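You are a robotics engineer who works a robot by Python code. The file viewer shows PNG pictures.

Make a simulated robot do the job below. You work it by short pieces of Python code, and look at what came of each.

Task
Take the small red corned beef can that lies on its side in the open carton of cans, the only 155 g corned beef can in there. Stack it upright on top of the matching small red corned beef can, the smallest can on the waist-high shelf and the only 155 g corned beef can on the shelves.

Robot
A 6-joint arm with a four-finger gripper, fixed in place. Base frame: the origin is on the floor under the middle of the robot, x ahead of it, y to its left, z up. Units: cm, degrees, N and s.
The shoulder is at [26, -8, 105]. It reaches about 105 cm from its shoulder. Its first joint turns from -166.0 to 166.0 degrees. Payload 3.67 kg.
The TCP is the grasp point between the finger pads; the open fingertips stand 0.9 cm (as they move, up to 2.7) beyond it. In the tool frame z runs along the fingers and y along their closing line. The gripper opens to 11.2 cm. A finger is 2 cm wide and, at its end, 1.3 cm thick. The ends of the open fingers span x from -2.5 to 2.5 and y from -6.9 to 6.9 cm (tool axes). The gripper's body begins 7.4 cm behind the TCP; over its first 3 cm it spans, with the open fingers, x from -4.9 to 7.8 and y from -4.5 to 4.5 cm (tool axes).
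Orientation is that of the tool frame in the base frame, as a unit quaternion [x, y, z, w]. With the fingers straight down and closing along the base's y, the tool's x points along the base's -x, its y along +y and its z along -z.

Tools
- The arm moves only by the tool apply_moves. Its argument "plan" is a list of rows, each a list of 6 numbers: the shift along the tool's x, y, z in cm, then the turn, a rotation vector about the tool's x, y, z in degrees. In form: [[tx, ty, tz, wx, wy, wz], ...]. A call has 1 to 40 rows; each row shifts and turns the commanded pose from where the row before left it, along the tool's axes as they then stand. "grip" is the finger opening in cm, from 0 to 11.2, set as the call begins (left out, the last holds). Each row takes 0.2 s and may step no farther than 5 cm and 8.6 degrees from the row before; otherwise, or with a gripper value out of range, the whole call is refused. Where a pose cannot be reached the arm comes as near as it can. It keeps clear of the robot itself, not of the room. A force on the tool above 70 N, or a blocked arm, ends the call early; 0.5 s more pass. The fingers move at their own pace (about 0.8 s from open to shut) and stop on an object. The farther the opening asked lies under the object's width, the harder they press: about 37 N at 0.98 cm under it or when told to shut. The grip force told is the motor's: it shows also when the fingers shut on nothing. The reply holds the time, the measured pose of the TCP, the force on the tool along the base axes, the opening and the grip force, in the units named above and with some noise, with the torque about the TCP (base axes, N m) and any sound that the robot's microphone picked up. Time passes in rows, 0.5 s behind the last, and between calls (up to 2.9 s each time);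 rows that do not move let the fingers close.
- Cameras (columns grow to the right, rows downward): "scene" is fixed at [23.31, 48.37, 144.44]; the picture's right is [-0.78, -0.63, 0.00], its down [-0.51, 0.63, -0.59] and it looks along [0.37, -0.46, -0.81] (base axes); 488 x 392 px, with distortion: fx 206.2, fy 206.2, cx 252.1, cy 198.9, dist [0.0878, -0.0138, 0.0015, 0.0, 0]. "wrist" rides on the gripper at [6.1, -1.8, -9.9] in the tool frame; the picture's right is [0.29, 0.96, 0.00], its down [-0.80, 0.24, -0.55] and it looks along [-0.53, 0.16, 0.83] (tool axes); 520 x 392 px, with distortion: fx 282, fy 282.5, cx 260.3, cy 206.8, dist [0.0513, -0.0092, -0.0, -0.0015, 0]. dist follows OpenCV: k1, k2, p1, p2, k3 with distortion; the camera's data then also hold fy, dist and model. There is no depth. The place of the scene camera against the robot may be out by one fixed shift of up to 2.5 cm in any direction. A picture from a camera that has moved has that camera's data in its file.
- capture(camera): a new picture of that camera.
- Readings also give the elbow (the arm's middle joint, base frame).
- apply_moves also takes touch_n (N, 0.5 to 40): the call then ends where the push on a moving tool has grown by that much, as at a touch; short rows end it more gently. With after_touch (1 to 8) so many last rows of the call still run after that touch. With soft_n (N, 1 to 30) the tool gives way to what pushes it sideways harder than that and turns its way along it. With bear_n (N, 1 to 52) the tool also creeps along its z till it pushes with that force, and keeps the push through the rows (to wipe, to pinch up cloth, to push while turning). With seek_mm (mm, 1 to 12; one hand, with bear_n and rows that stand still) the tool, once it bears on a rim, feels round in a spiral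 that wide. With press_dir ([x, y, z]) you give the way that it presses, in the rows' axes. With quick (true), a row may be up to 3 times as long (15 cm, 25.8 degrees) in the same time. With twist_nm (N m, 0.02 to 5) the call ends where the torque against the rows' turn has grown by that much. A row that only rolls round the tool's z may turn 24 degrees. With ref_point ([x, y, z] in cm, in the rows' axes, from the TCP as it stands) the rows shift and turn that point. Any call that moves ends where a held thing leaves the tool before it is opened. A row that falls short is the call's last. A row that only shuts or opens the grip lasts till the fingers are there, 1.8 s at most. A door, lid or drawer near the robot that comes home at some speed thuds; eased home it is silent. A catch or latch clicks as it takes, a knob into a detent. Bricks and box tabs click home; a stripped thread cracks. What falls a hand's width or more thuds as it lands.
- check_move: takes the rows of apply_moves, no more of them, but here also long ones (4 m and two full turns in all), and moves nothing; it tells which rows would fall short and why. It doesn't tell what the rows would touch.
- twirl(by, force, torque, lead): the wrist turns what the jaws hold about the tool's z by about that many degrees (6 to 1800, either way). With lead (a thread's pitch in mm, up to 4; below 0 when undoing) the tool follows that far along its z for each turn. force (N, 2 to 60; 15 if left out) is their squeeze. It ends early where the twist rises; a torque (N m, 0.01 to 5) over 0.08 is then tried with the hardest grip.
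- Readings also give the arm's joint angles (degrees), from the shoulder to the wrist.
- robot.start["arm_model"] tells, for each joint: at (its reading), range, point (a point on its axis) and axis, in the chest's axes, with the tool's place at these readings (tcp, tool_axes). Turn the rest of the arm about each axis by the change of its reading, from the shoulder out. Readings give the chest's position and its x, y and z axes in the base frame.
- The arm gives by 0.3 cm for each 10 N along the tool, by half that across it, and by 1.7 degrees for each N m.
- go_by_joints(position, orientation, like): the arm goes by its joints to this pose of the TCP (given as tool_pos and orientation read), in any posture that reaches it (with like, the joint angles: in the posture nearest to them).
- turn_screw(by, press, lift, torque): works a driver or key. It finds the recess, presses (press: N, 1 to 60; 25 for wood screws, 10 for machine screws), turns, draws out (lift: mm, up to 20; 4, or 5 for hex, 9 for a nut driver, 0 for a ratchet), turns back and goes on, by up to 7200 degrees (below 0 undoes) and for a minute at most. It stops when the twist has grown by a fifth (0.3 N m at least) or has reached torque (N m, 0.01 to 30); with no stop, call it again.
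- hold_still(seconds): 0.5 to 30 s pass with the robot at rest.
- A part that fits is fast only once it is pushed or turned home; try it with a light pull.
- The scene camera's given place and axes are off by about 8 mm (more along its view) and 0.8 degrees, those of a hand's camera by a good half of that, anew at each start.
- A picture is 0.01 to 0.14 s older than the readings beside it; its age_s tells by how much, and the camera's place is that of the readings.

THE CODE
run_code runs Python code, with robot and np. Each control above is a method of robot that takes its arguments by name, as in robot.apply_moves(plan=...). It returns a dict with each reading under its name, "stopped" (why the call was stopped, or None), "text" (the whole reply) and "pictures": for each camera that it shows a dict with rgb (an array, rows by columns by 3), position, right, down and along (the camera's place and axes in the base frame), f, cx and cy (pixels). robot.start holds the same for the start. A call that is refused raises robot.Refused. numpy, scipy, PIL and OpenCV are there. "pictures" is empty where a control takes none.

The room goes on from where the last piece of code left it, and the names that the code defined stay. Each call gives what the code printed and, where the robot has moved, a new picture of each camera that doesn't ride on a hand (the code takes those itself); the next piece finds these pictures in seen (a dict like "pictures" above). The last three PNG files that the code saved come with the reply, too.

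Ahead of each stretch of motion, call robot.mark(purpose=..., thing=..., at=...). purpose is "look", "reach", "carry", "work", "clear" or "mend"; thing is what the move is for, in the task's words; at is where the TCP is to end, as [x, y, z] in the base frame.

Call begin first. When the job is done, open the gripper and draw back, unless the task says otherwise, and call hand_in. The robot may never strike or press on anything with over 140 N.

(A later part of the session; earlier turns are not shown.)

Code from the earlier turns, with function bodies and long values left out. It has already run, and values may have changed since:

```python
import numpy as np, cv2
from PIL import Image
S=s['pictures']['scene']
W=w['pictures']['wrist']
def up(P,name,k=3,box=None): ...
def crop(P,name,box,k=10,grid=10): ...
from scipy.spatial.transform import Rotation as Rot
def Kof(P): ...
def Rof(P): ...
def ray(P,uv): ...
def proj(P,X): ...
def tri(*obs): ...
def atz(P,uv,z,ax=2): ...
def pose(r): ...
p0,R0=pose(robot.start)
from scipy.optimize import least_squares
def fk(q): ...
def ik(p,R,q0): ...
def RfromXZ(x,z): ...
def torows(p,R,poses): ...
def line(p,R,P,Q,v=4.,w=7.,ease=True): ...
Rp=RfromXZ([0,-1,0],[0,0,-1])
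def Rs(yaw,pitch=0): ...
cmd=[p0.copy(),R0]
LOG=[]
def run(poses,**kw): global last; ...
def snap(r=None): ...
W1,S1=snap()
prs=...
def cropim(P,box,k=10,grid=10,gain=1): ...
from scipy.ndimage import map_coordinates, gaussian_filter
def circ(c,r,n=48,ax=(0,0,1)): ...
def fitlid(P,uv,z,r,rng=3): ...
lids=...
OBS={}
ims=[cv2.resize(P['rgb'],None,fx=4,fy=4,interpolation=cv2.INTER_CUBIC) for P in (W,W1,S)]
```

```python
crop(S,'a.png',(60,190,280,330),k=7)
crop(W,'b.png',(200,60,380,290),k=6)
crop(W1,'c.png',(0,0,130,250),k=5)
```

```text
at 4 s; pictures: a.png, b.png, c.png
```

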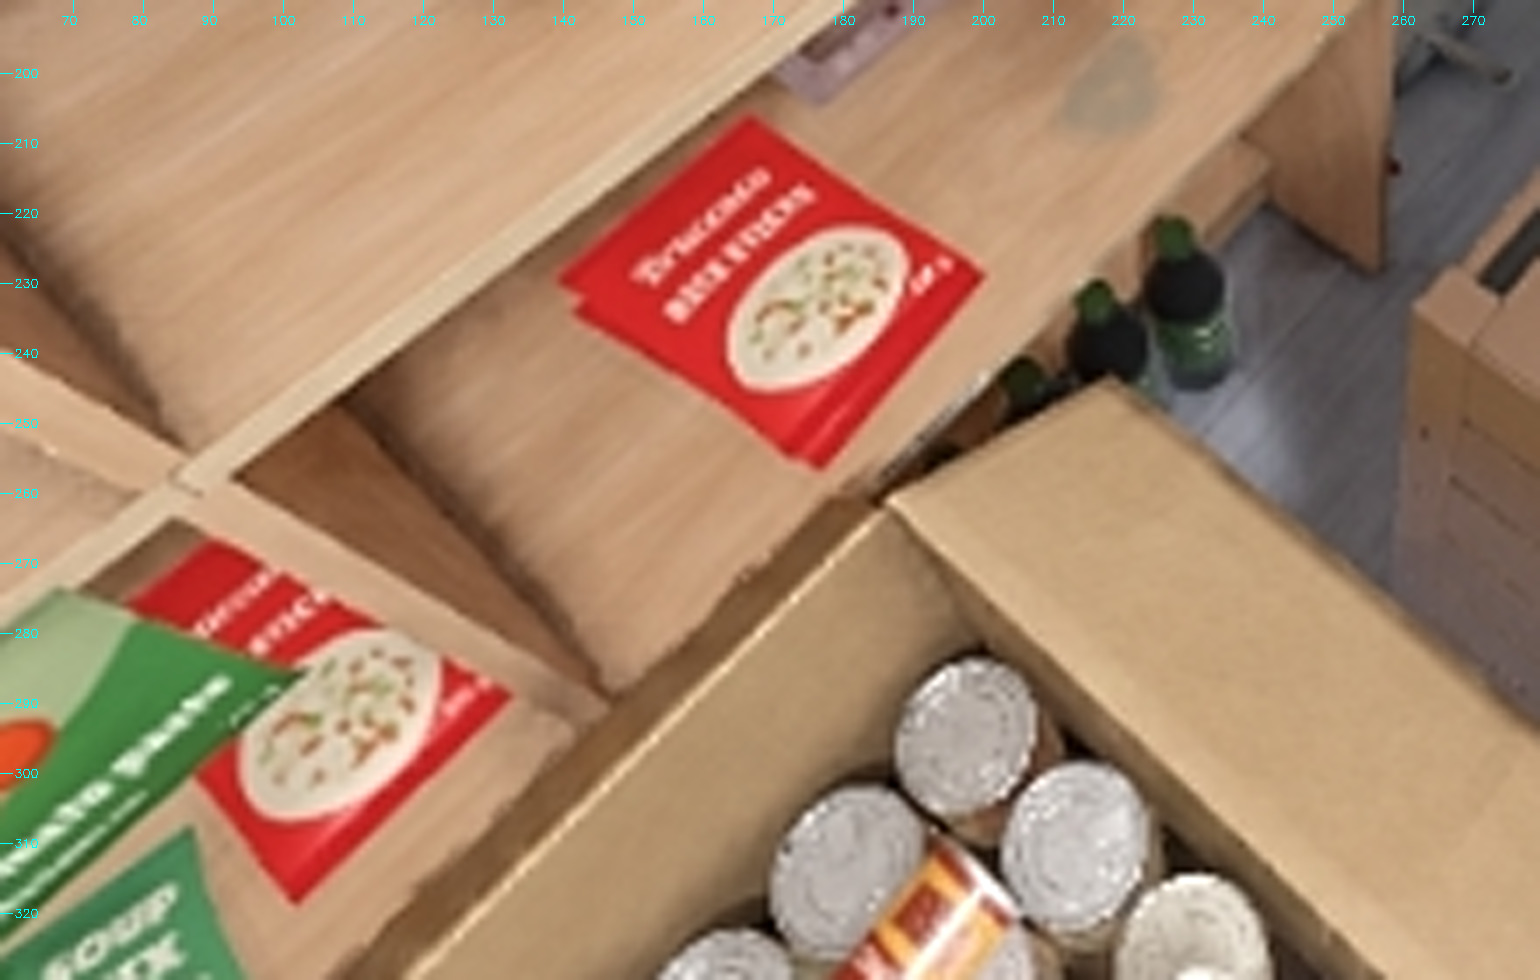

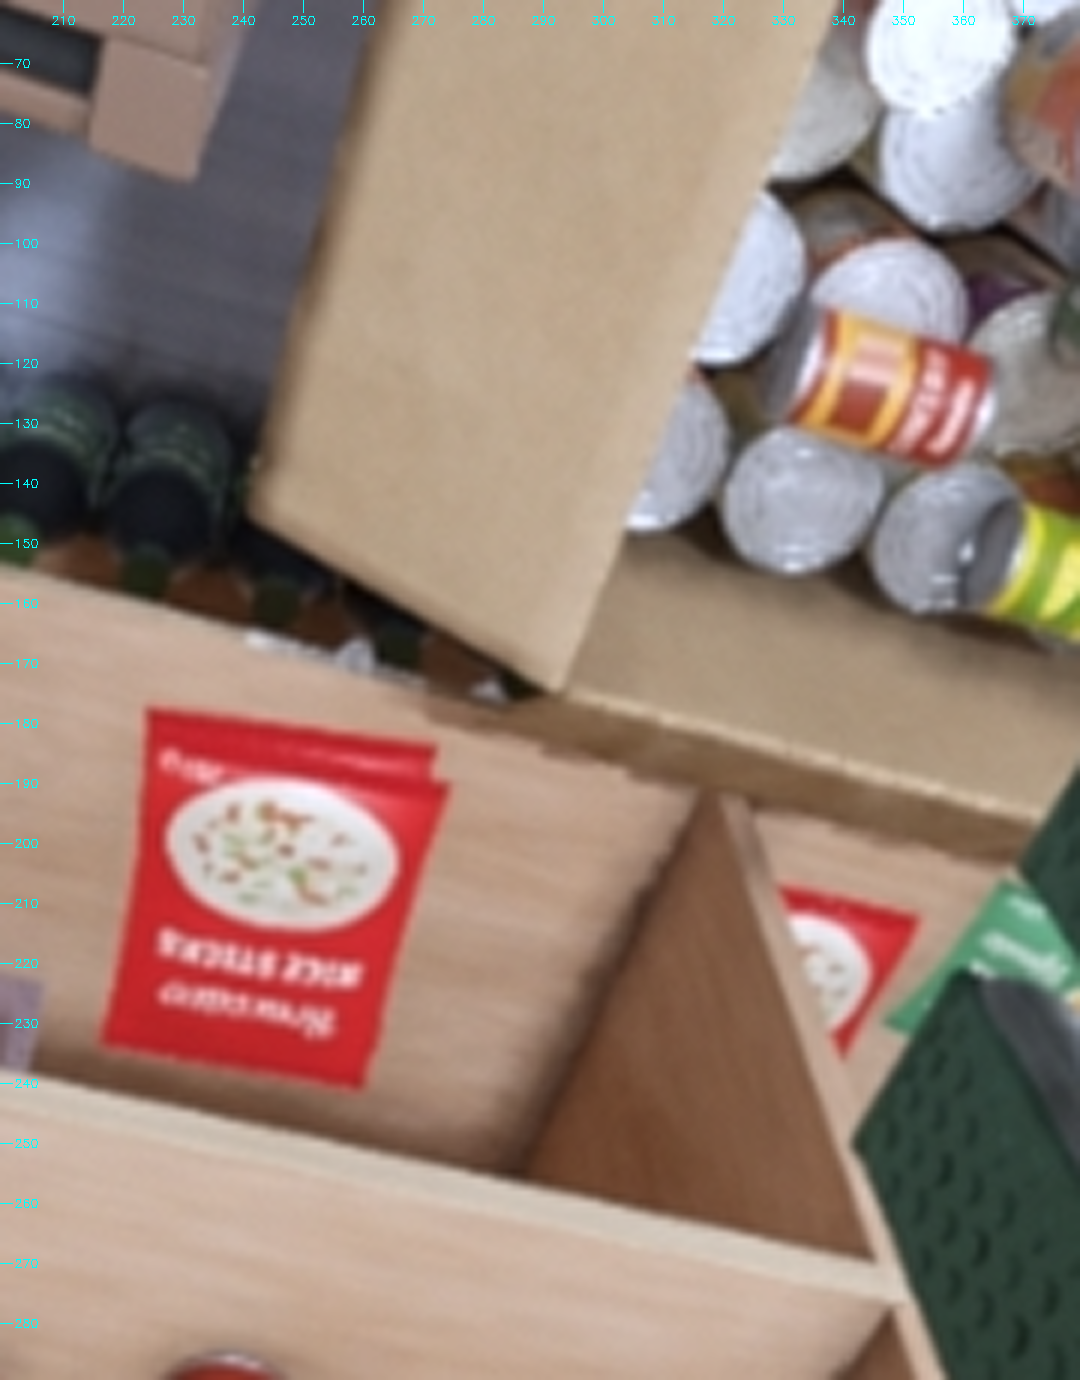

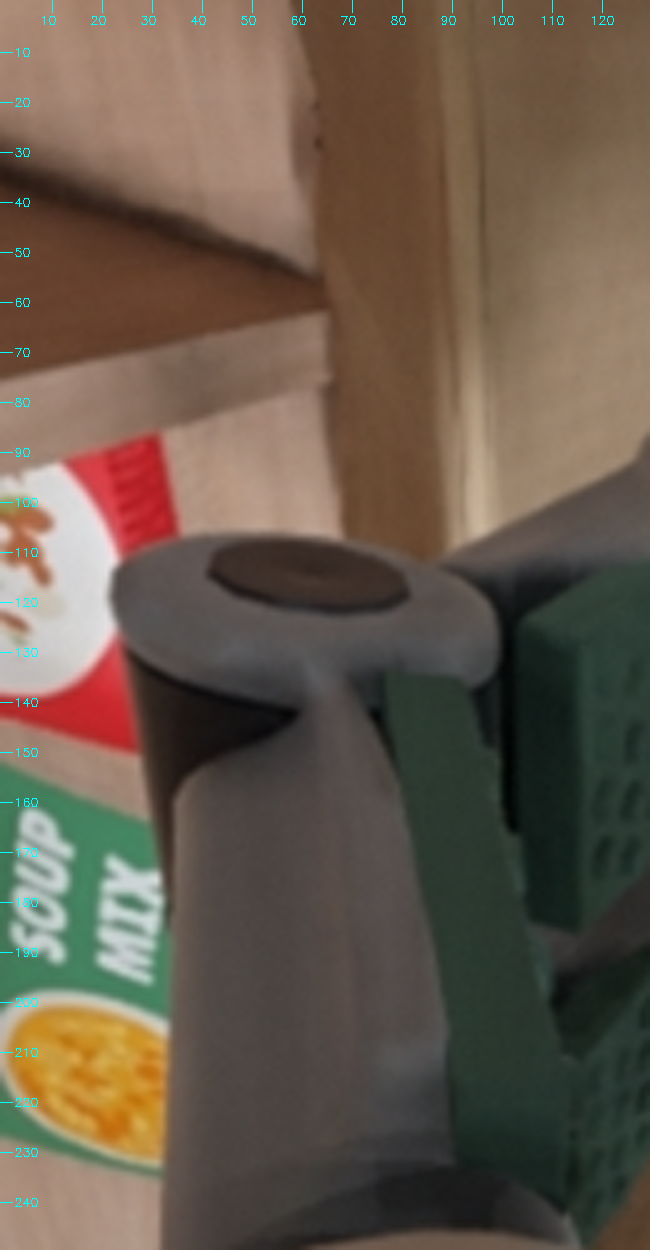

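```python
OBS['r1']=[('S',(200.5,228.7)),(0,(223.8,177.3))]
OBS['r2']=[('S',(176.8,256.8)),(0,(272.5,183.5))]
OBS['r3']=[('S',(166.7,205.6)),(0,(216.3,233.7))]
OBS['r4']=[('S',(139,229.4)),(0,(259.8,241.2))]
OBS['r5']=[('S',(101.8,319)),(0,(353,212.3))]
OBS['soup']=[('S',(86.8,307.3)),(0,(346.8,230.3))]
OBS['crate']=[('S',(261.7,233)),(0,(231.5,89.8))]
OBS['cc']=[('S',(186.5,261)),(0,(293,175))]
OBS['flap']=[('S',(218,243.3)),(0,(240.5,145.5))]
OBS['div']=[('S',(92.5,257.5)),(0,(345.7,269.8))]
OBS['green']=[(0,(396.9,121.9)),(1,(262.7,195.2)),('S',(171.4,370.9))]
OBS['g2']=[(0,(440.8,109.4)),(1,(281.3,249))]
OBS['b1']=[(0,(408.9,99.2)),(1,(301.7,203.2))]
OBS['w2']=[(0,(382.6,38.1)),(1,(413.3,136.8))]
OBS['C']=[(1,(210,12.3)),('S',(197.7,294.5))]
OBS['A']=[(0,(333.1,142.7)),(1,(198,80.8)),('S',(180.6,313.8))]
OBS.pop('w4',None)
PADW={0:[(122.5,89),(121.5,138.5),(121,160.5),(120.5,198.5),(391,168.5),(369,204),(358.7,221),(341.3,250)],
      1:[(166.5,94.5),(162,138.5),(160,159),(156.7,194.5),(356.7,151.5),(338.7,187),(329.7,204),(315.7,232.5)]}
PADS=[((2.5,-5.6),(320,133.5)),((.5,-5.6),(308,128.5)),((-.5,-5.6),(302.5,126)),((2.5,6.7),(272,183)),((.5,6.7),(258.5,175.5)),((-.5,6.7),(253,171.7)),((-2.5,6.7),(239.7,164))]
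# nominal wrist mount (tool frame), mean over the pictures
def mount(L): p,R=L['pose'];return R.inv().apply(L['W']['position']-p),Rot.from_matrix(R.inv().as_matrix()@Rof(L['W']).T)
for L in LOG: print(mount(L)[0].round(2),mount(L)[1].as_rotvec(degrees=True).round(2))
MP=np.mean([mount(L)[0] for L in LOG],0);MR=Rot.concatenate([mount(L)[1] for L in LOG]).mean()
def adj(P,d):  # shift and turn in the camera's own axes
    R=Rot.from_matrix(Rof(P).T);Q=dict(P);Q['position']=np.array(P['position'])+R.apply(d[:3])
    M=(R*Rot.from_rotvec(d[3:6],degrees=True)).as_matrix();Q['right'],Q['down'],Q['along']=M.T;return Q
WT=dict(W);WT['position']=MP;WT['right'],WT['down'],WT['along']=MR.as_matrix().T
def BA(verbose=True):
    global DW,DS,PT,DP
    names=list(OBS);n=len(LOG)
    X0=np.array([tri(*[(S if c=='S' else LOG[c]['W'],u) for c,u in OBS[k]])[0] for k in names])
    def f(x,show=False):
        dw,ds=x[:6],x[6:12];e=x[12:17];dp=x[17:17+6*n].reshape(n,6);X=x[17+6*n:].reshape(-1,3)
        cams={i:adj(adj(LOG[i]['W'],dw),dp[i]) for i in range(n)};cams['S']=adj(S,ds);res=[]
        for k,Xk in zip(names,X):
            rr=[(proj(cams[c],Xk)[0]-u) for c,u in OBS[k]];res+= [r/.6 for r in rr]
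            if show: print(k,Xk.round(2),np.round(rr,1).tolist())
        T=adj(WT,dw);xs=np.array([2.5+e[2],.5+e[3],-.5-e[3],-2.5-e[2]])
        for i,z in ((0,.9+e[0]),(1,1.6+e[1])):
            h=LOG[i]['g']/2+e[4];P3=[[a,sg*h,z] for sg in (-1,1) for a in xs]
            rr=proj(T,P3)-PADW[i];res.append(rr.ravel()/.8)
            if show: print('pads',rr.round(1).tolist())
        rr=proj(cams['S'],[p0+R0.apply([a,b,.9]) for (a,b),u in PADS])-[u for _,u in PADS];res.append(rr.ravel()/1.2)
        if show: print('padS',rr.round(1).tolist())
        res+=[dw/[.3,.3,.4,.4,.4,.4],ds/[1.6,1.6,1.8,.6,.6,.6],e/[.1,1,.1,.1,.08],(dp/[.06,.06,.06,.08,.08,.08]).ravel()]
        return np.concatenate(res)
    r=least_squares(f,np.r_[np.zeros(17+6*n),X0.ravel()],loss='soft_l1',f_scale=1.5);x=r.x
    DW,DS=x[:6],x[6:12];DP=x[17:17+6*n].reshape(n,6);PT=dict(zip(names,x[17+6*n:].reshape(-1,3)))
    if verbose: f(x,True)
    print('dw',DW.round(2),'ds',DS.round(2),'e',x[12:17].round(2),'S pos',adj(S,DS)['position'].round(2))
BA()
Sc=adj(S,DS);Wc=adj(W,DW);W1c=adj(W1,DW)
print('can',tri((Wc,(346,123.5)),(W1c,(246,100)),(Sc,(190.5,326))))
print('top',tri((Wc,(333,120.5)),(W1c,(252.5,66))),'bot',tri((Wc,(358.5,127.5)),(W1c,(237,134))))
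```

```text
[ 6.01 -1.9  -9.87] [-28.96 -21.48  71.22]
[ 6.   -2.01 -9.81] [-28.87 -21.34  71.02]
A [50.56 55.96 54.43] [[-0.2, 0.0], [0.0, 0.1], [0.1, -0.1]]
B [50.38 64.08 54.71] [[0.1, 0.2], [0.1, -0.1], [0.0, 0.1]]
C [50.18 47.98 55.53] [[0.1, -0.1], [-0.3, 0.1]]
D [41.89 47.86 54.9 ] [[-0.0, 0.0], [0.0, -0.0]]
green [38.51 65.54 63.65] [[-0.1, -0.2], [-0.2, 0.1], [0.2, -0.0]]
red [42.01 71.87 64.11] [[0.2, 0.3], [0.1, -0.1]]
g2 [33.03 73.81 63.9 ] [[-0.0, -0.0], [-0.0, 0.0]]
b1 [33.02 65.15 63.82] [[-0.3, -0.2], [-0.1, 0.2]]
or [30.49 59.5  65.1 ] [[-0.0, 0.0], [0.1, 0.0]]
w1 [29.98 49.96 63.84] [[0.0, 0.2], [0.0, -0.1], [0.0, 0.3]]
w2 [23.82 52.76 63.77] [[-0.4, -0.1], [0.0, 0.2]]
w3 [20.79 48.12 64.17] [[0.5, -0.3], [-0.1, -0.1], [-0.4, -0.4]]
r1 [71.75 27.43 53.07] [[0.1, 0.1], [-0.0, 0.1]]
r2 [69.38 43.29 53.22] [[0.2, 0.2], [-0.0, 0.2]]
r3 [92.75 29.7  56.37] [[0.0, 0.0], [-0.0, 0.0]]
r4 [91.96 45.62 55.98] [[-0.1, -0.1], [0.0, -0.1]]
r5 [72.53 74.16 52.63] [[-0.0, -0.1], [0.0, -0.1]]
soup [80.16 75.34 53.19] [[0.0, 0.0], [-0.0, 0.0]]
crate [37.83 25.02 86.46] [[0.2, 0.1], [-0.0, 0.1]]
cc [55.61 43.48 72.56] [[-0.1, -0.1], [0.0, -0.1]]
flap [56.29 29.64 61.62] [[-0.0, -0.0], [0.0, -0.0]]
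div [67.03 58.57 89.39] [[0.0, 0.0], [-0.0, 0.0]]
pads [[-0.0, 0.1], [0.2, -0.1], [0.3, 0.4], [-0.1, -0.3], [0.3, -0.2], [-0.0, 0.5], [-0.1, 0.3], [-0.0, -0.2]]
pads [[-0.1, -0.2], [0.0, 0.4], [-0.1, 0.5], [-0.4, -0.5], [0.5, -0.1], [-0.2, 0.1], [0.2, -0.2], [-0.5, -0.3]]
padS [[0.3, -0.3], [0.2, -0.3], [-0.0, -0.2], [-0.5, -0.1], [0.1, -0.1], [-0.6, 0.1], [0.7, 0.8]]
dw [ 0.59  0.32 -0.26 -0.04 -0.28  0.02] ds [0.33 1.98 0.52 0.1  0.02 0.02] e [ 0.01  0.3  -0.05  0.01 -0.03] S pos [ 22.24  49.17 142.86]
can (array([43.74, 55.8 , 57.91]), [0.16, 0.19, 0.21])
top (array([43.8 , 51.66, 58.75]), [0.24, 0.24]) bot (array([43.85, 60.45, 56.7 ]), [0.3, 0.3])
at 4 s; pictures: none, as the robot has not moved
```

```python
def cylpts(c,ax,r,h,n=72):
    ax=np.array(ax,float)/np.linalg.norm(ax);return circ(np.array(c)+ax*h/2,r,n,ax),circ(np.array(c)-ax*h/2,r,n,ax)
from scipy.spatial import ConvexHull
def hulld(P,c,ax,r,h,U):
    V=proj(P,np.vstack(cylpts(c,ax,r,h)));H=ConvexHull(V).equations
    return (np.array(U)@H[:,:2].T+H[:,2]).max(1)
def cpx(box0,k,L): return [(box0[0]+x/k-.5,box0[1]+y/k-.5) for x,y in L]
def drawcyl(P,box,k,cyls,gain=1):
    im=cropim(P,box,k,gain=gain)
    for c,ax,r,h in cyls:
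        A,B=cylpts(c,ax,r,h);T=lambda X:((proj(P,X)-box[:2]+.5)*k).astype(np.int32)
        for X in (A,B): cv2.polylines(im,[T(X)],True,(0,255,0),1)
        cv2.polylines(im,[cv2.convexHull(T(np.vstack([A,B])))],True,(0,255,0),1)
    return im
U1=cpx((190,35),9,[(375,235),(345,400),(310,600),(268,850),(752,370),(700,540),(648,710),(592,920),(480,968),(360,930),(560,958),(420,203),(560,232)])
U0=cpx((290,80),10,[(500,316),(600,347),(720,382),(440,516),(540,548),(640,578),(762,460),(725,540),(385,400),(372,460)])
US=cpx((140,270),10,[(520,415),(450,520),(385,605),(640,528),(560,630),(490,720),(600,430),(410,712)])
def f(x): 
    ax=[x[3],-1,x[4]];return np.r_[hulld(W1c,x[:3],ax,x[5],x[6],U1)*2,hulld(Wc,x[:3],ax,x[5],x[6],U0),hulld(Sc,x[:3],ax,x[5],x[6],US)]
r=least_squares(f,[43.8,56,57.5,0,0,2.65,8.8],loss='soft_l1');x=r.x;print(x.round(3),r.fun.round(1))
cy=[(x[:3],[x[3],-1,x[4]],x[5],x[6])]
Image.fromarray(np.hstack([drawcyl(W1c,(205,45,290,155),6,cy),drawcyl(Wc,(315,95,380,150),12,cy),drawcyl(Sc,(170,298,215,353),12,cy)])).save('a.png')
UT=cpx((90,100),10,[(258,630),(310,705),(400,825),(460,858),(540,845),(580,785),(520,680),(465,585),(410,540),(300,568)])
UTW=cpx((130,250),6,[(650,210),(600,222),(568,268),(712,255),(712,320),(690,222)])
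def f2(t): return np.r_[hulld(Sc,t,[0,0,1],x[5],x[6],UT),hulld(Wc,t,[0,0,1],x[5],x[6],UTW)]
r=least_squares(f2,[83,35,94]);print(r.x,r.fun.round(1));TG=r.x
cy2=[(TG,[0,0,1],x[5],x[6])]
Image.fromarray(np.hstack([drawcyl(Sc,(105,145,160,195),12,cy2),drawcyl(Wc,(210,270,265,320),12,cy2)])).save('b.png')
CAN=x.copy()
for k,uv in {'up shelf top mid':(100,47),'up shelf bot mid':(100,62),'packet R top-left':(152.5,44),'packet R bot-left':(182.5,117.5),'packet L bot right':(65,172),'packet L upper':(0,121),'shelf edge a':(87,256),'shelf edge b':(170,199),'shelf edge c':(235,150)}.items():
    print(k,atz(Sc,uv,67,0),atz(Sc,uv,65,0))
```

```text
[4.3857e+01 5.5844e+01 5.7844e+01 1.4000e-02 7.7000e-02 2.6130e+00
 8.7610e+00] [ 0.5  0.3 -0.3 -0.9  0.7 -0.1 -1.  -0.3  0.9 -0.6  0.2  0.6 -0.3  0.7
  0.4  0.2 -0.6 -0.   0.4  0.4 -0.1 -0.5 -0.4  1.1  0.1 -0.1  0.2 -0.1
 -0.3 -0.5 -0.6]
[79.50226889 36.54021799 95.47891643] [ 0.   0.1  0.1 -0.7 -0.2 -0.4 -0.3  0.   0.3 -0.2  0.3 -0.1  1.   0.1
  0.6  0.5]
up shelf top mid [ 67.    32.66 128.69] [ 65.    33.4  129.33]
up shelf bot mid [ 67.    33.83 126.93] [ 65.    34.51 127.64]
packet R top-left [ 67.    23.53 127.07] [ 65.    24.68 127.77]
packet R bot-left [ 67.    22.12 111.5 ] [ 65.    23.33 112.9 ]
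packet L bot right [ 67.    49.06 113.1 ] [ 65.    49.07 114.43]
packet L upper [ 67.    49.81 123.89] [ 65.    49.78 124.74]
shelf edge a [67.   58.86 91.11] [65.   58.43 93.42]
shelf edge b [67.   34.94 89.52] [65.   35.57 91.91]
shelf edge c [67.    4.07 89.01] [65.    6.09 91.41]
at 4 s; pictures: a.png, b.png
```

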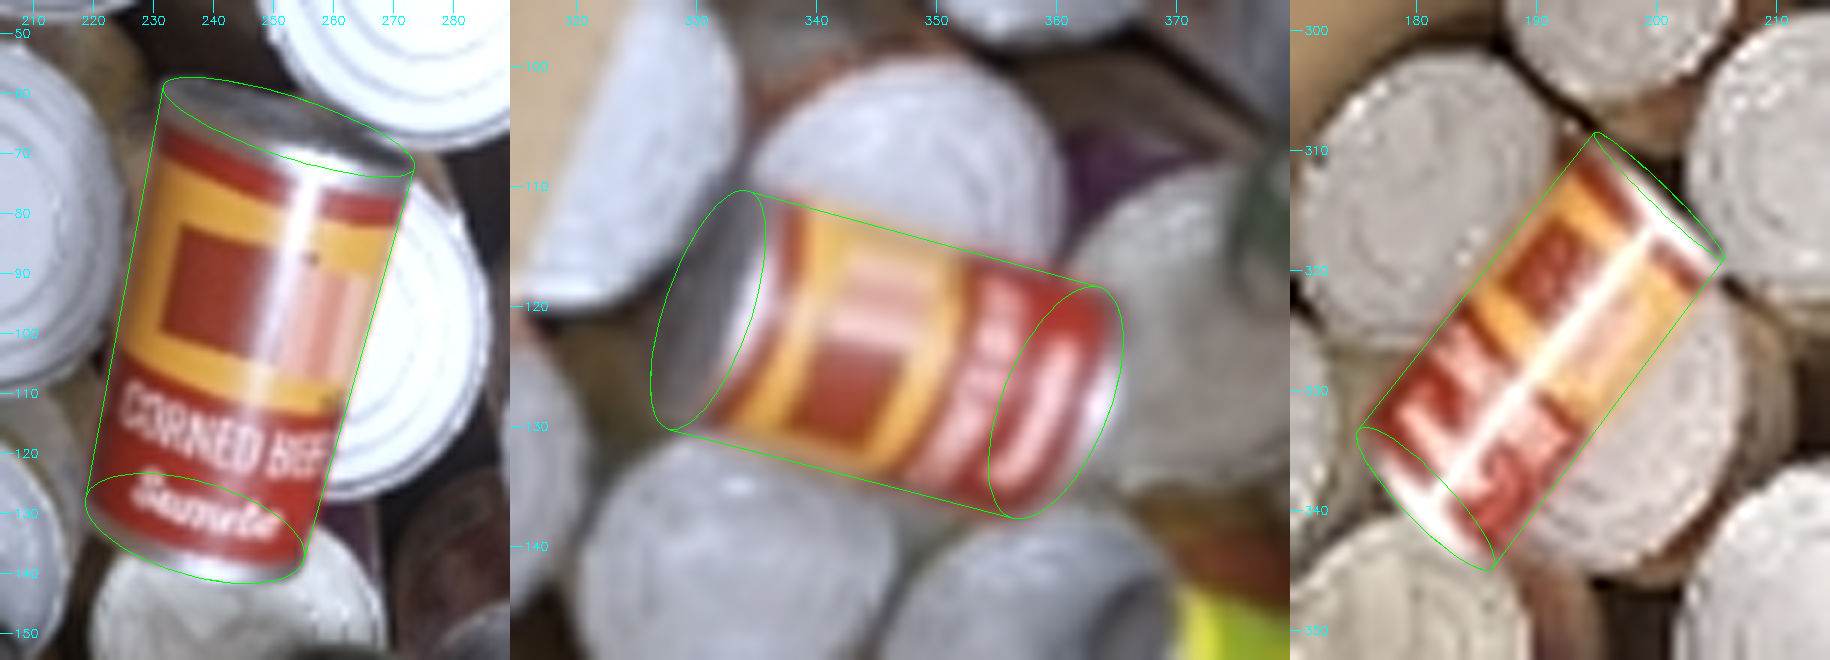

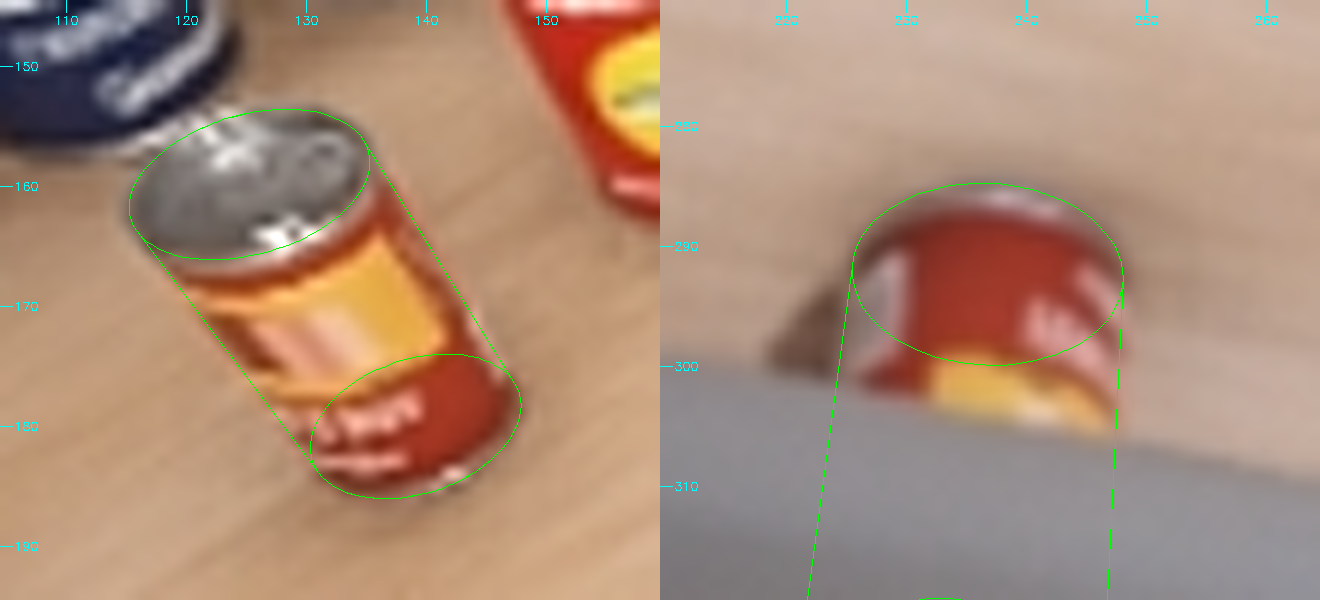

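```python
for uv in [(367,55),(382,73),(411,50),(395,18),(403,8),(346,30),(325,44)]:
    print(uv,[R0.inv().apply(atz(Sc,uv,y,1)-p0).round(1).tolist() for y in (24.5,26.2,28)])
for uv in [(293,175),(325,92),(362,0),(371,196)]: print(atz(Wc,uv,72.5))
for uv in [(400,14),(519,52),(92,50)]: print(atz(W1c,uv,72.5))
crop(S,'a.png',(240,0,440,110),k=7)
```

```text
(367, 55) [[5.1, -3.6, -9.8], [5.5, -1.9, -10.4], [5.9, -0.1, -11.0]]
(382, 73) [[7.0, -3.6, -8.8], [7.3, -1.9, -9.4], [7.6, -0.1, -10.1]]
(411, 50) [[8.3, -3.6, -10.8], [8.4, -1.9, -11.3], [8.6, -0.1, -11.8]]
(395, 18) [[6.0, -3.6, -12.5], [6.3, -1.9, -12.9], [6.7, -0.1, -13.3]]
(403, 8) [[6.3, -3.6, -13.1], [6.6, -1.9, -13.5], [6.9, -0.1, -13.8]]
(346, 30) [[2.4, -3.6, -11.3], [3.0, -1.9, -11.7], [3.6, -0.1, -12.3]]
(325, 44) [[0.7, -3.6, -9.9], [1.4, -1.9, -10.5], [2.2, -0.1, -11.1]]
[55.66 43.53 72.5 ]
[35.79 43.24 72.5 ]
[20.24 43.26 72.5 ]
[55.67 64.81 72.5 ]
[35.2 43.8 72.5]
[25.78 43.55 72.5 ]
[55.53 52.1  72.5 ]
at 4 s; pictures: a.png
```

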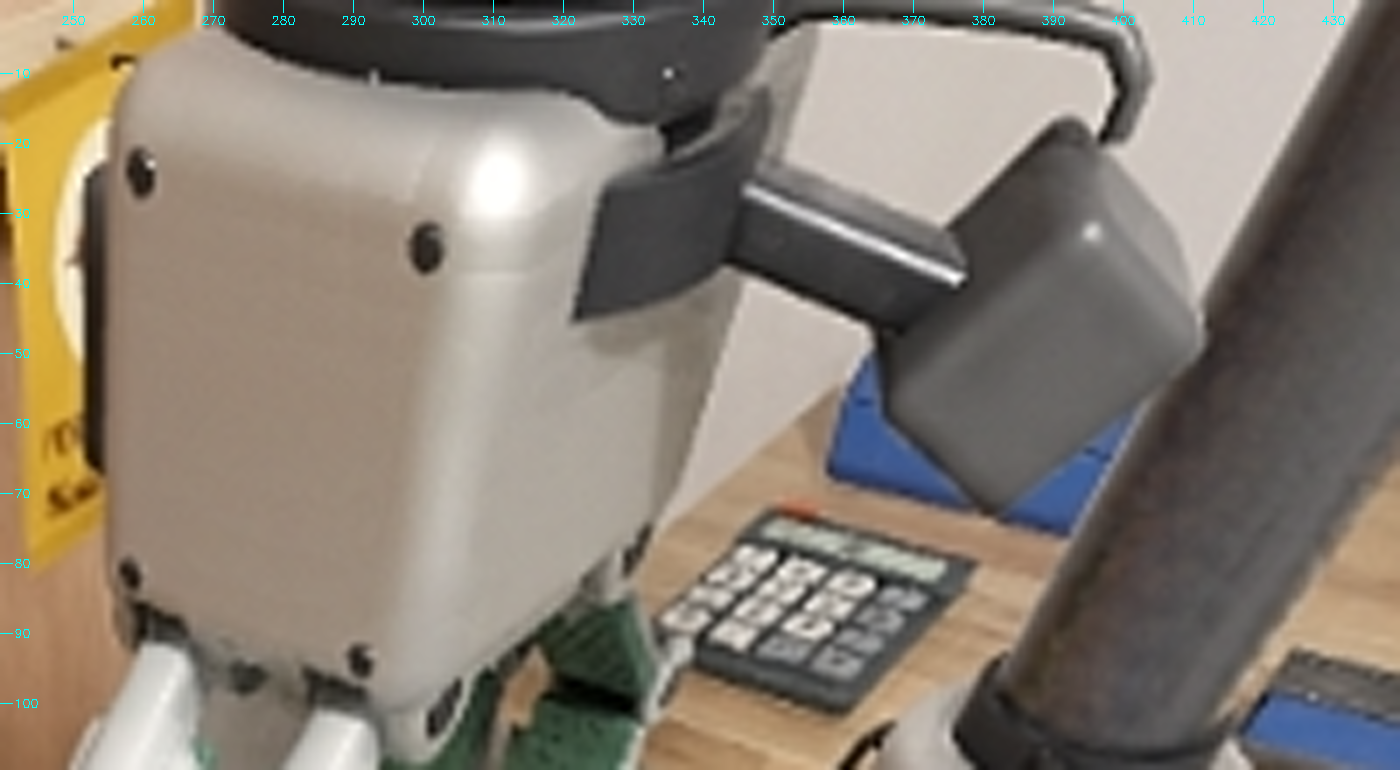

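```python
robot.mark(purpose='reach',thing='small red corned beef can in the carton',at=[43.85,55.6,66])
run(line(cmd[0],cmd[1],[43.85,55.6,66],Rp,v=3.5))
W2,S2=snap();W2c=adj(W2,DW)
Image.fromarray(drawcyl(W2c,(0,0,520,392),3,cy)).save('w.png')
```

```text
t: 5.7
tool_pos: [43.8, 55.58, 66.2]
orientation: [-0.706, 0.708, 0.0, 0.0]
force: [0.0, 0.3, 0.0]
ft_torque: [0.04, 0.01, 0.02]
gripper_width: 8.61
gripper_force: 0.1
joint angles: [-80.4, 66.4, 0.0, 78.1, -0.1, 35.4, -9.3]
elbow: [32.81, 31.82, 118.41]
joints allow a turn about the tool's z of: [180.0, -160.0]
chest position: [26.19, 0.12, 104.99]
chest axes: [[1.0, 0.0, -0.0012], [0.0, 1.0, -0.0017], [0.0012, 0.0017, 1.0]]
at 6 s; pictures: scene, w.png
```

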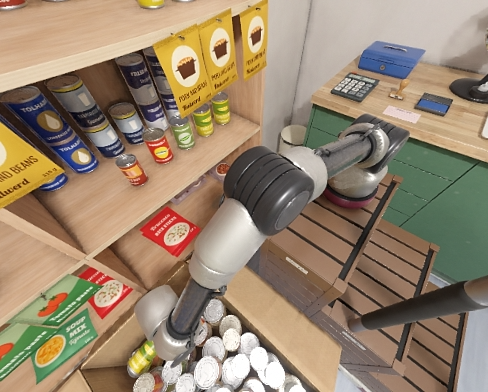

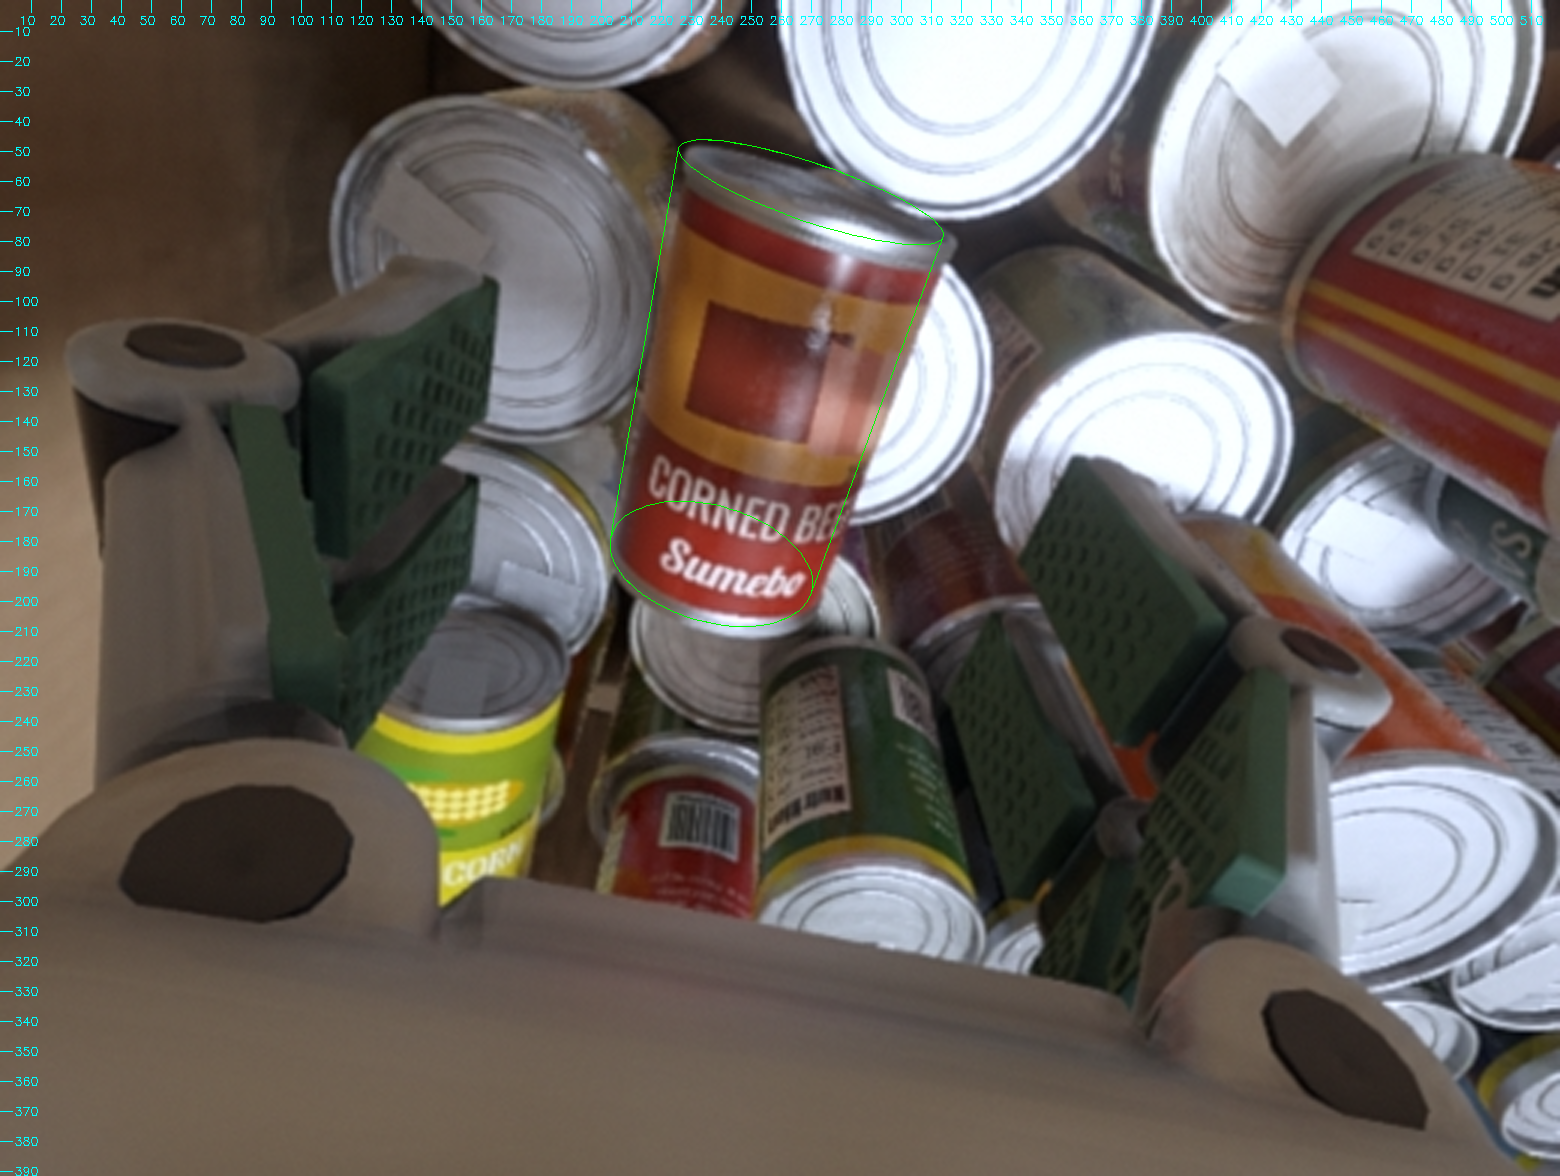

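```python
Image.fromarray(cropim(W2,(190,35,335,225),6,gain=1.5)).save('a.png')
```

```text
at 6 s; pictures: a.png
```

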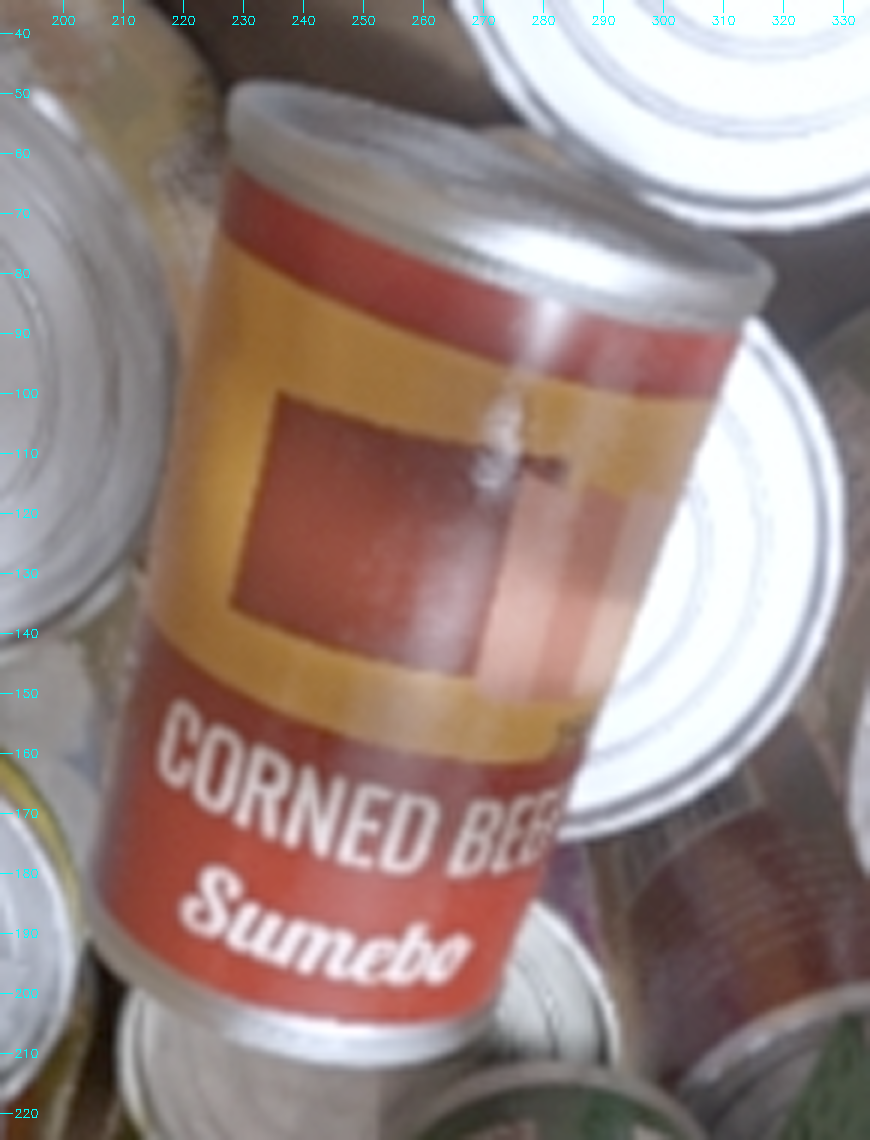

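```python
U2r=cpx((190,35),6,[(228,105),(260,80),(330,88),(450,122),(600,172),(720,232),(773,278),(85,900),(110,965),(200,1030),(350,1066),(450,1048),(490,1015)])
U2b=cpx((190,35),6,[(222,220),(190,370),(150,600),(98,850),(742,340),(680,500),(590,735),(505,960)])
OBS['l1']=[(2,cpx((190,35),6,[(281,390)])[0]),(1,cpx((190,35),9,[(410,427)])[0])]
OBS['l2']=[(2,cpx((190,35),6,[(229,604)])[0]),(1,cpx((190,35),9,[(378,587)])[0])]
u,xx=fitlid(W2c,(163,89),54.45,3.8,rng=4);print(u,xx);OBS['A'].append((2,u))
BA(False)
Sc=adj(S,DS);Wc,W1c,W2c=[adj(adj(LOG[i]['W'],DW),DP[i]) for i in range(3)]
U1b=[U1[i] for i in (1,2,3,4,5,6,7)];U1r=[U1[i] for i in (0,8,9,10,11,12)]
def f(x): 
    ax=[x[3],-1,x[4]];c=x[:3];rb=x[5];rr=x[7];h=x[6]
    return np.r_[hulld(W2c,c,ax,rr,h,U2r)*2,hulld(W2c,c,ax,rb,h,U2b)*2,hulld(W1c,c,ax,rb,h,U1b)*2,hulld(W1c,c,ax,rr,h,U1r)*2,hulld(Wc,c,ax,rb,h,U0[:6]),hulld(Wc,c,ax,rr,h,U0[6:]),hulld(Sc,c,ax,rb,h,US)]
r=least_squares(f,[43.8,56,57.5,0,0,2.6,8.8,2.7],loss='soft_l1');x=r.x
np.set_printoptions(suppress=True,linewidth=150)
print(x.round(3),r.fun.round(1),PT['l1'],PT['l2']);CAN=x.copy()
cy=[(x[:3],[x[3],-1,x[4]],x[7],x[6])]
Image.fromarray(drawcyl(W2c,(190,35,335,225),6,cy,gain=1.5)).save('a.png')
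```

```text
[165.36721156  93.39756823] [50.45141942 55.98117601  3.75097691]
dw [ 0.57  0.32 -0.26 -0.03 -0.22  0.03] ds [ 0.32  1.97  0.52  0.08  0.04 -0.01] e [ 0.01  0.3  -0.05  0.01 -0.03] S pos [ 22.25  49.17 142.86]
[43.739 55.769 58.39   0.006  0.042  2.539  8.581  2.64 ] [ 0.6  0.7  0.3 -1.1 -0.3 -1.2 -0.5 -1.2  0.6  0.7  0.2 -0.3 -0.4 -0.9  0.1 -1.4 -0.2  0.7  0.3  0.   0.1  1.9  0.8 -0.7  0.4 -0.3 -0.9  0.   0.8
  0.4 -0.8 -1.1  1.9  1.8  1.   0.8  0.8 -0.5 -0.1  0.1  0.  -0.6  0.3  0.2  1.2  0.  -0.4  0.4  0.3  0.2 -0.1  0. ] [45.37245363 53.46564297 60.2693979 ] [45.38492899 55.56600247 60.17062996]
at 6 s; pictures: a.png
```

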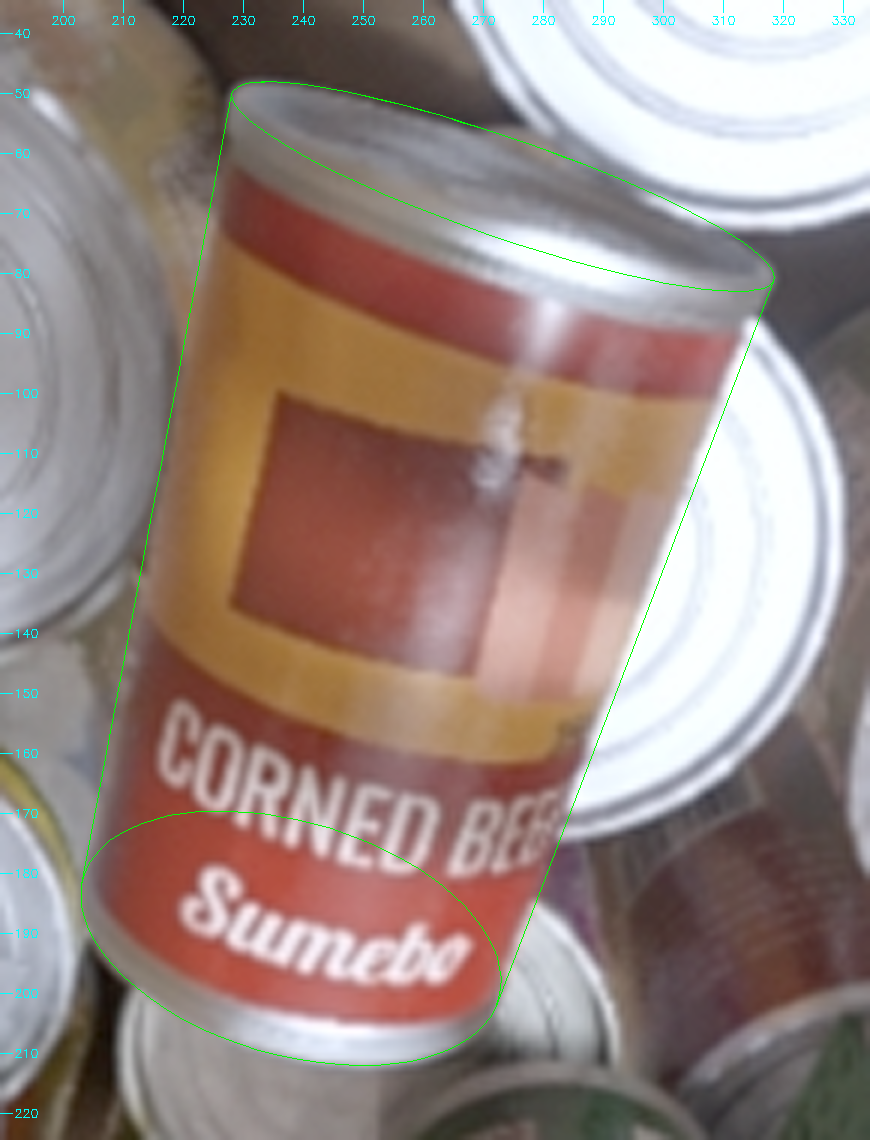

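```python
Rg=RfromXZ([.006,-1,.03],[0,-.03,-1])
robot.mark(purpose='reach',thing='small red corned beef can in the carton',at=[43.75,55.6,58.6])
run(line(cmd[0],cmd[1],[43.8,55.62,58.4],Rg,v=1.9))
W3,S3=snap()
run([(cmd[0],cmd[1])]*4,grip=4.4)
W4,S4=snap()
up(W3,'a.png',2);up(W4,'w.png')
```

```text
t: 7.2
tool_pos: [43.74, 55.59, 58.53]
orientation: [0.707, -0.707, 0.01, 0.011]
force: [-0.4, 0.1, -0.1]
ft_torque: [0.02, 0.0, -0.01]
gripper_width: 8.61
gripper_force: 0.0
joint angles: [-80.5, 75.8, 0.0, 70.7, -0.5, 35.0, -9.2]
elbow: [32.73, 33.45, 111.64]
joints allow a turn about the tool's z of: [180.0, -160.0]
chest position: [26.19, 0.13, 104.99]
chest axes: [[1.0, 0.0, -0.0012], [0.0, 1.0, -0.0017], [0.0012, 0.0017, 1.0]]
t: 8.8
tool_pos: [43.79, 55.72, 58.67]
orientation: [0.707, -0.707, 0.009, 0.011]
force: [-0.9, -0.5, -0.3]
mean force: [0.0, -0.01, 0.35]
ft_torque: [0.02, 0.01, -0.01]
gripper_width: 5.16
gripper_force: 22.1
joint angles: [-80.5, 75.7, 0.0, 70.7, -0.5, 35.1, -9.3]
elbow: [32.65, 33.59, 111.55]
joints allow a turn about the tool's z of: [180.0, -160.0]
chest position: [26.19, 0.13, 104.99]
chest axes: [[1.0, 0.0, -0.0012], [0.0, 1.0, -0.0017], [0.0012, 0.0017, 1.0]]
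at 9 s; pictures: scene, a.png, w.png
```

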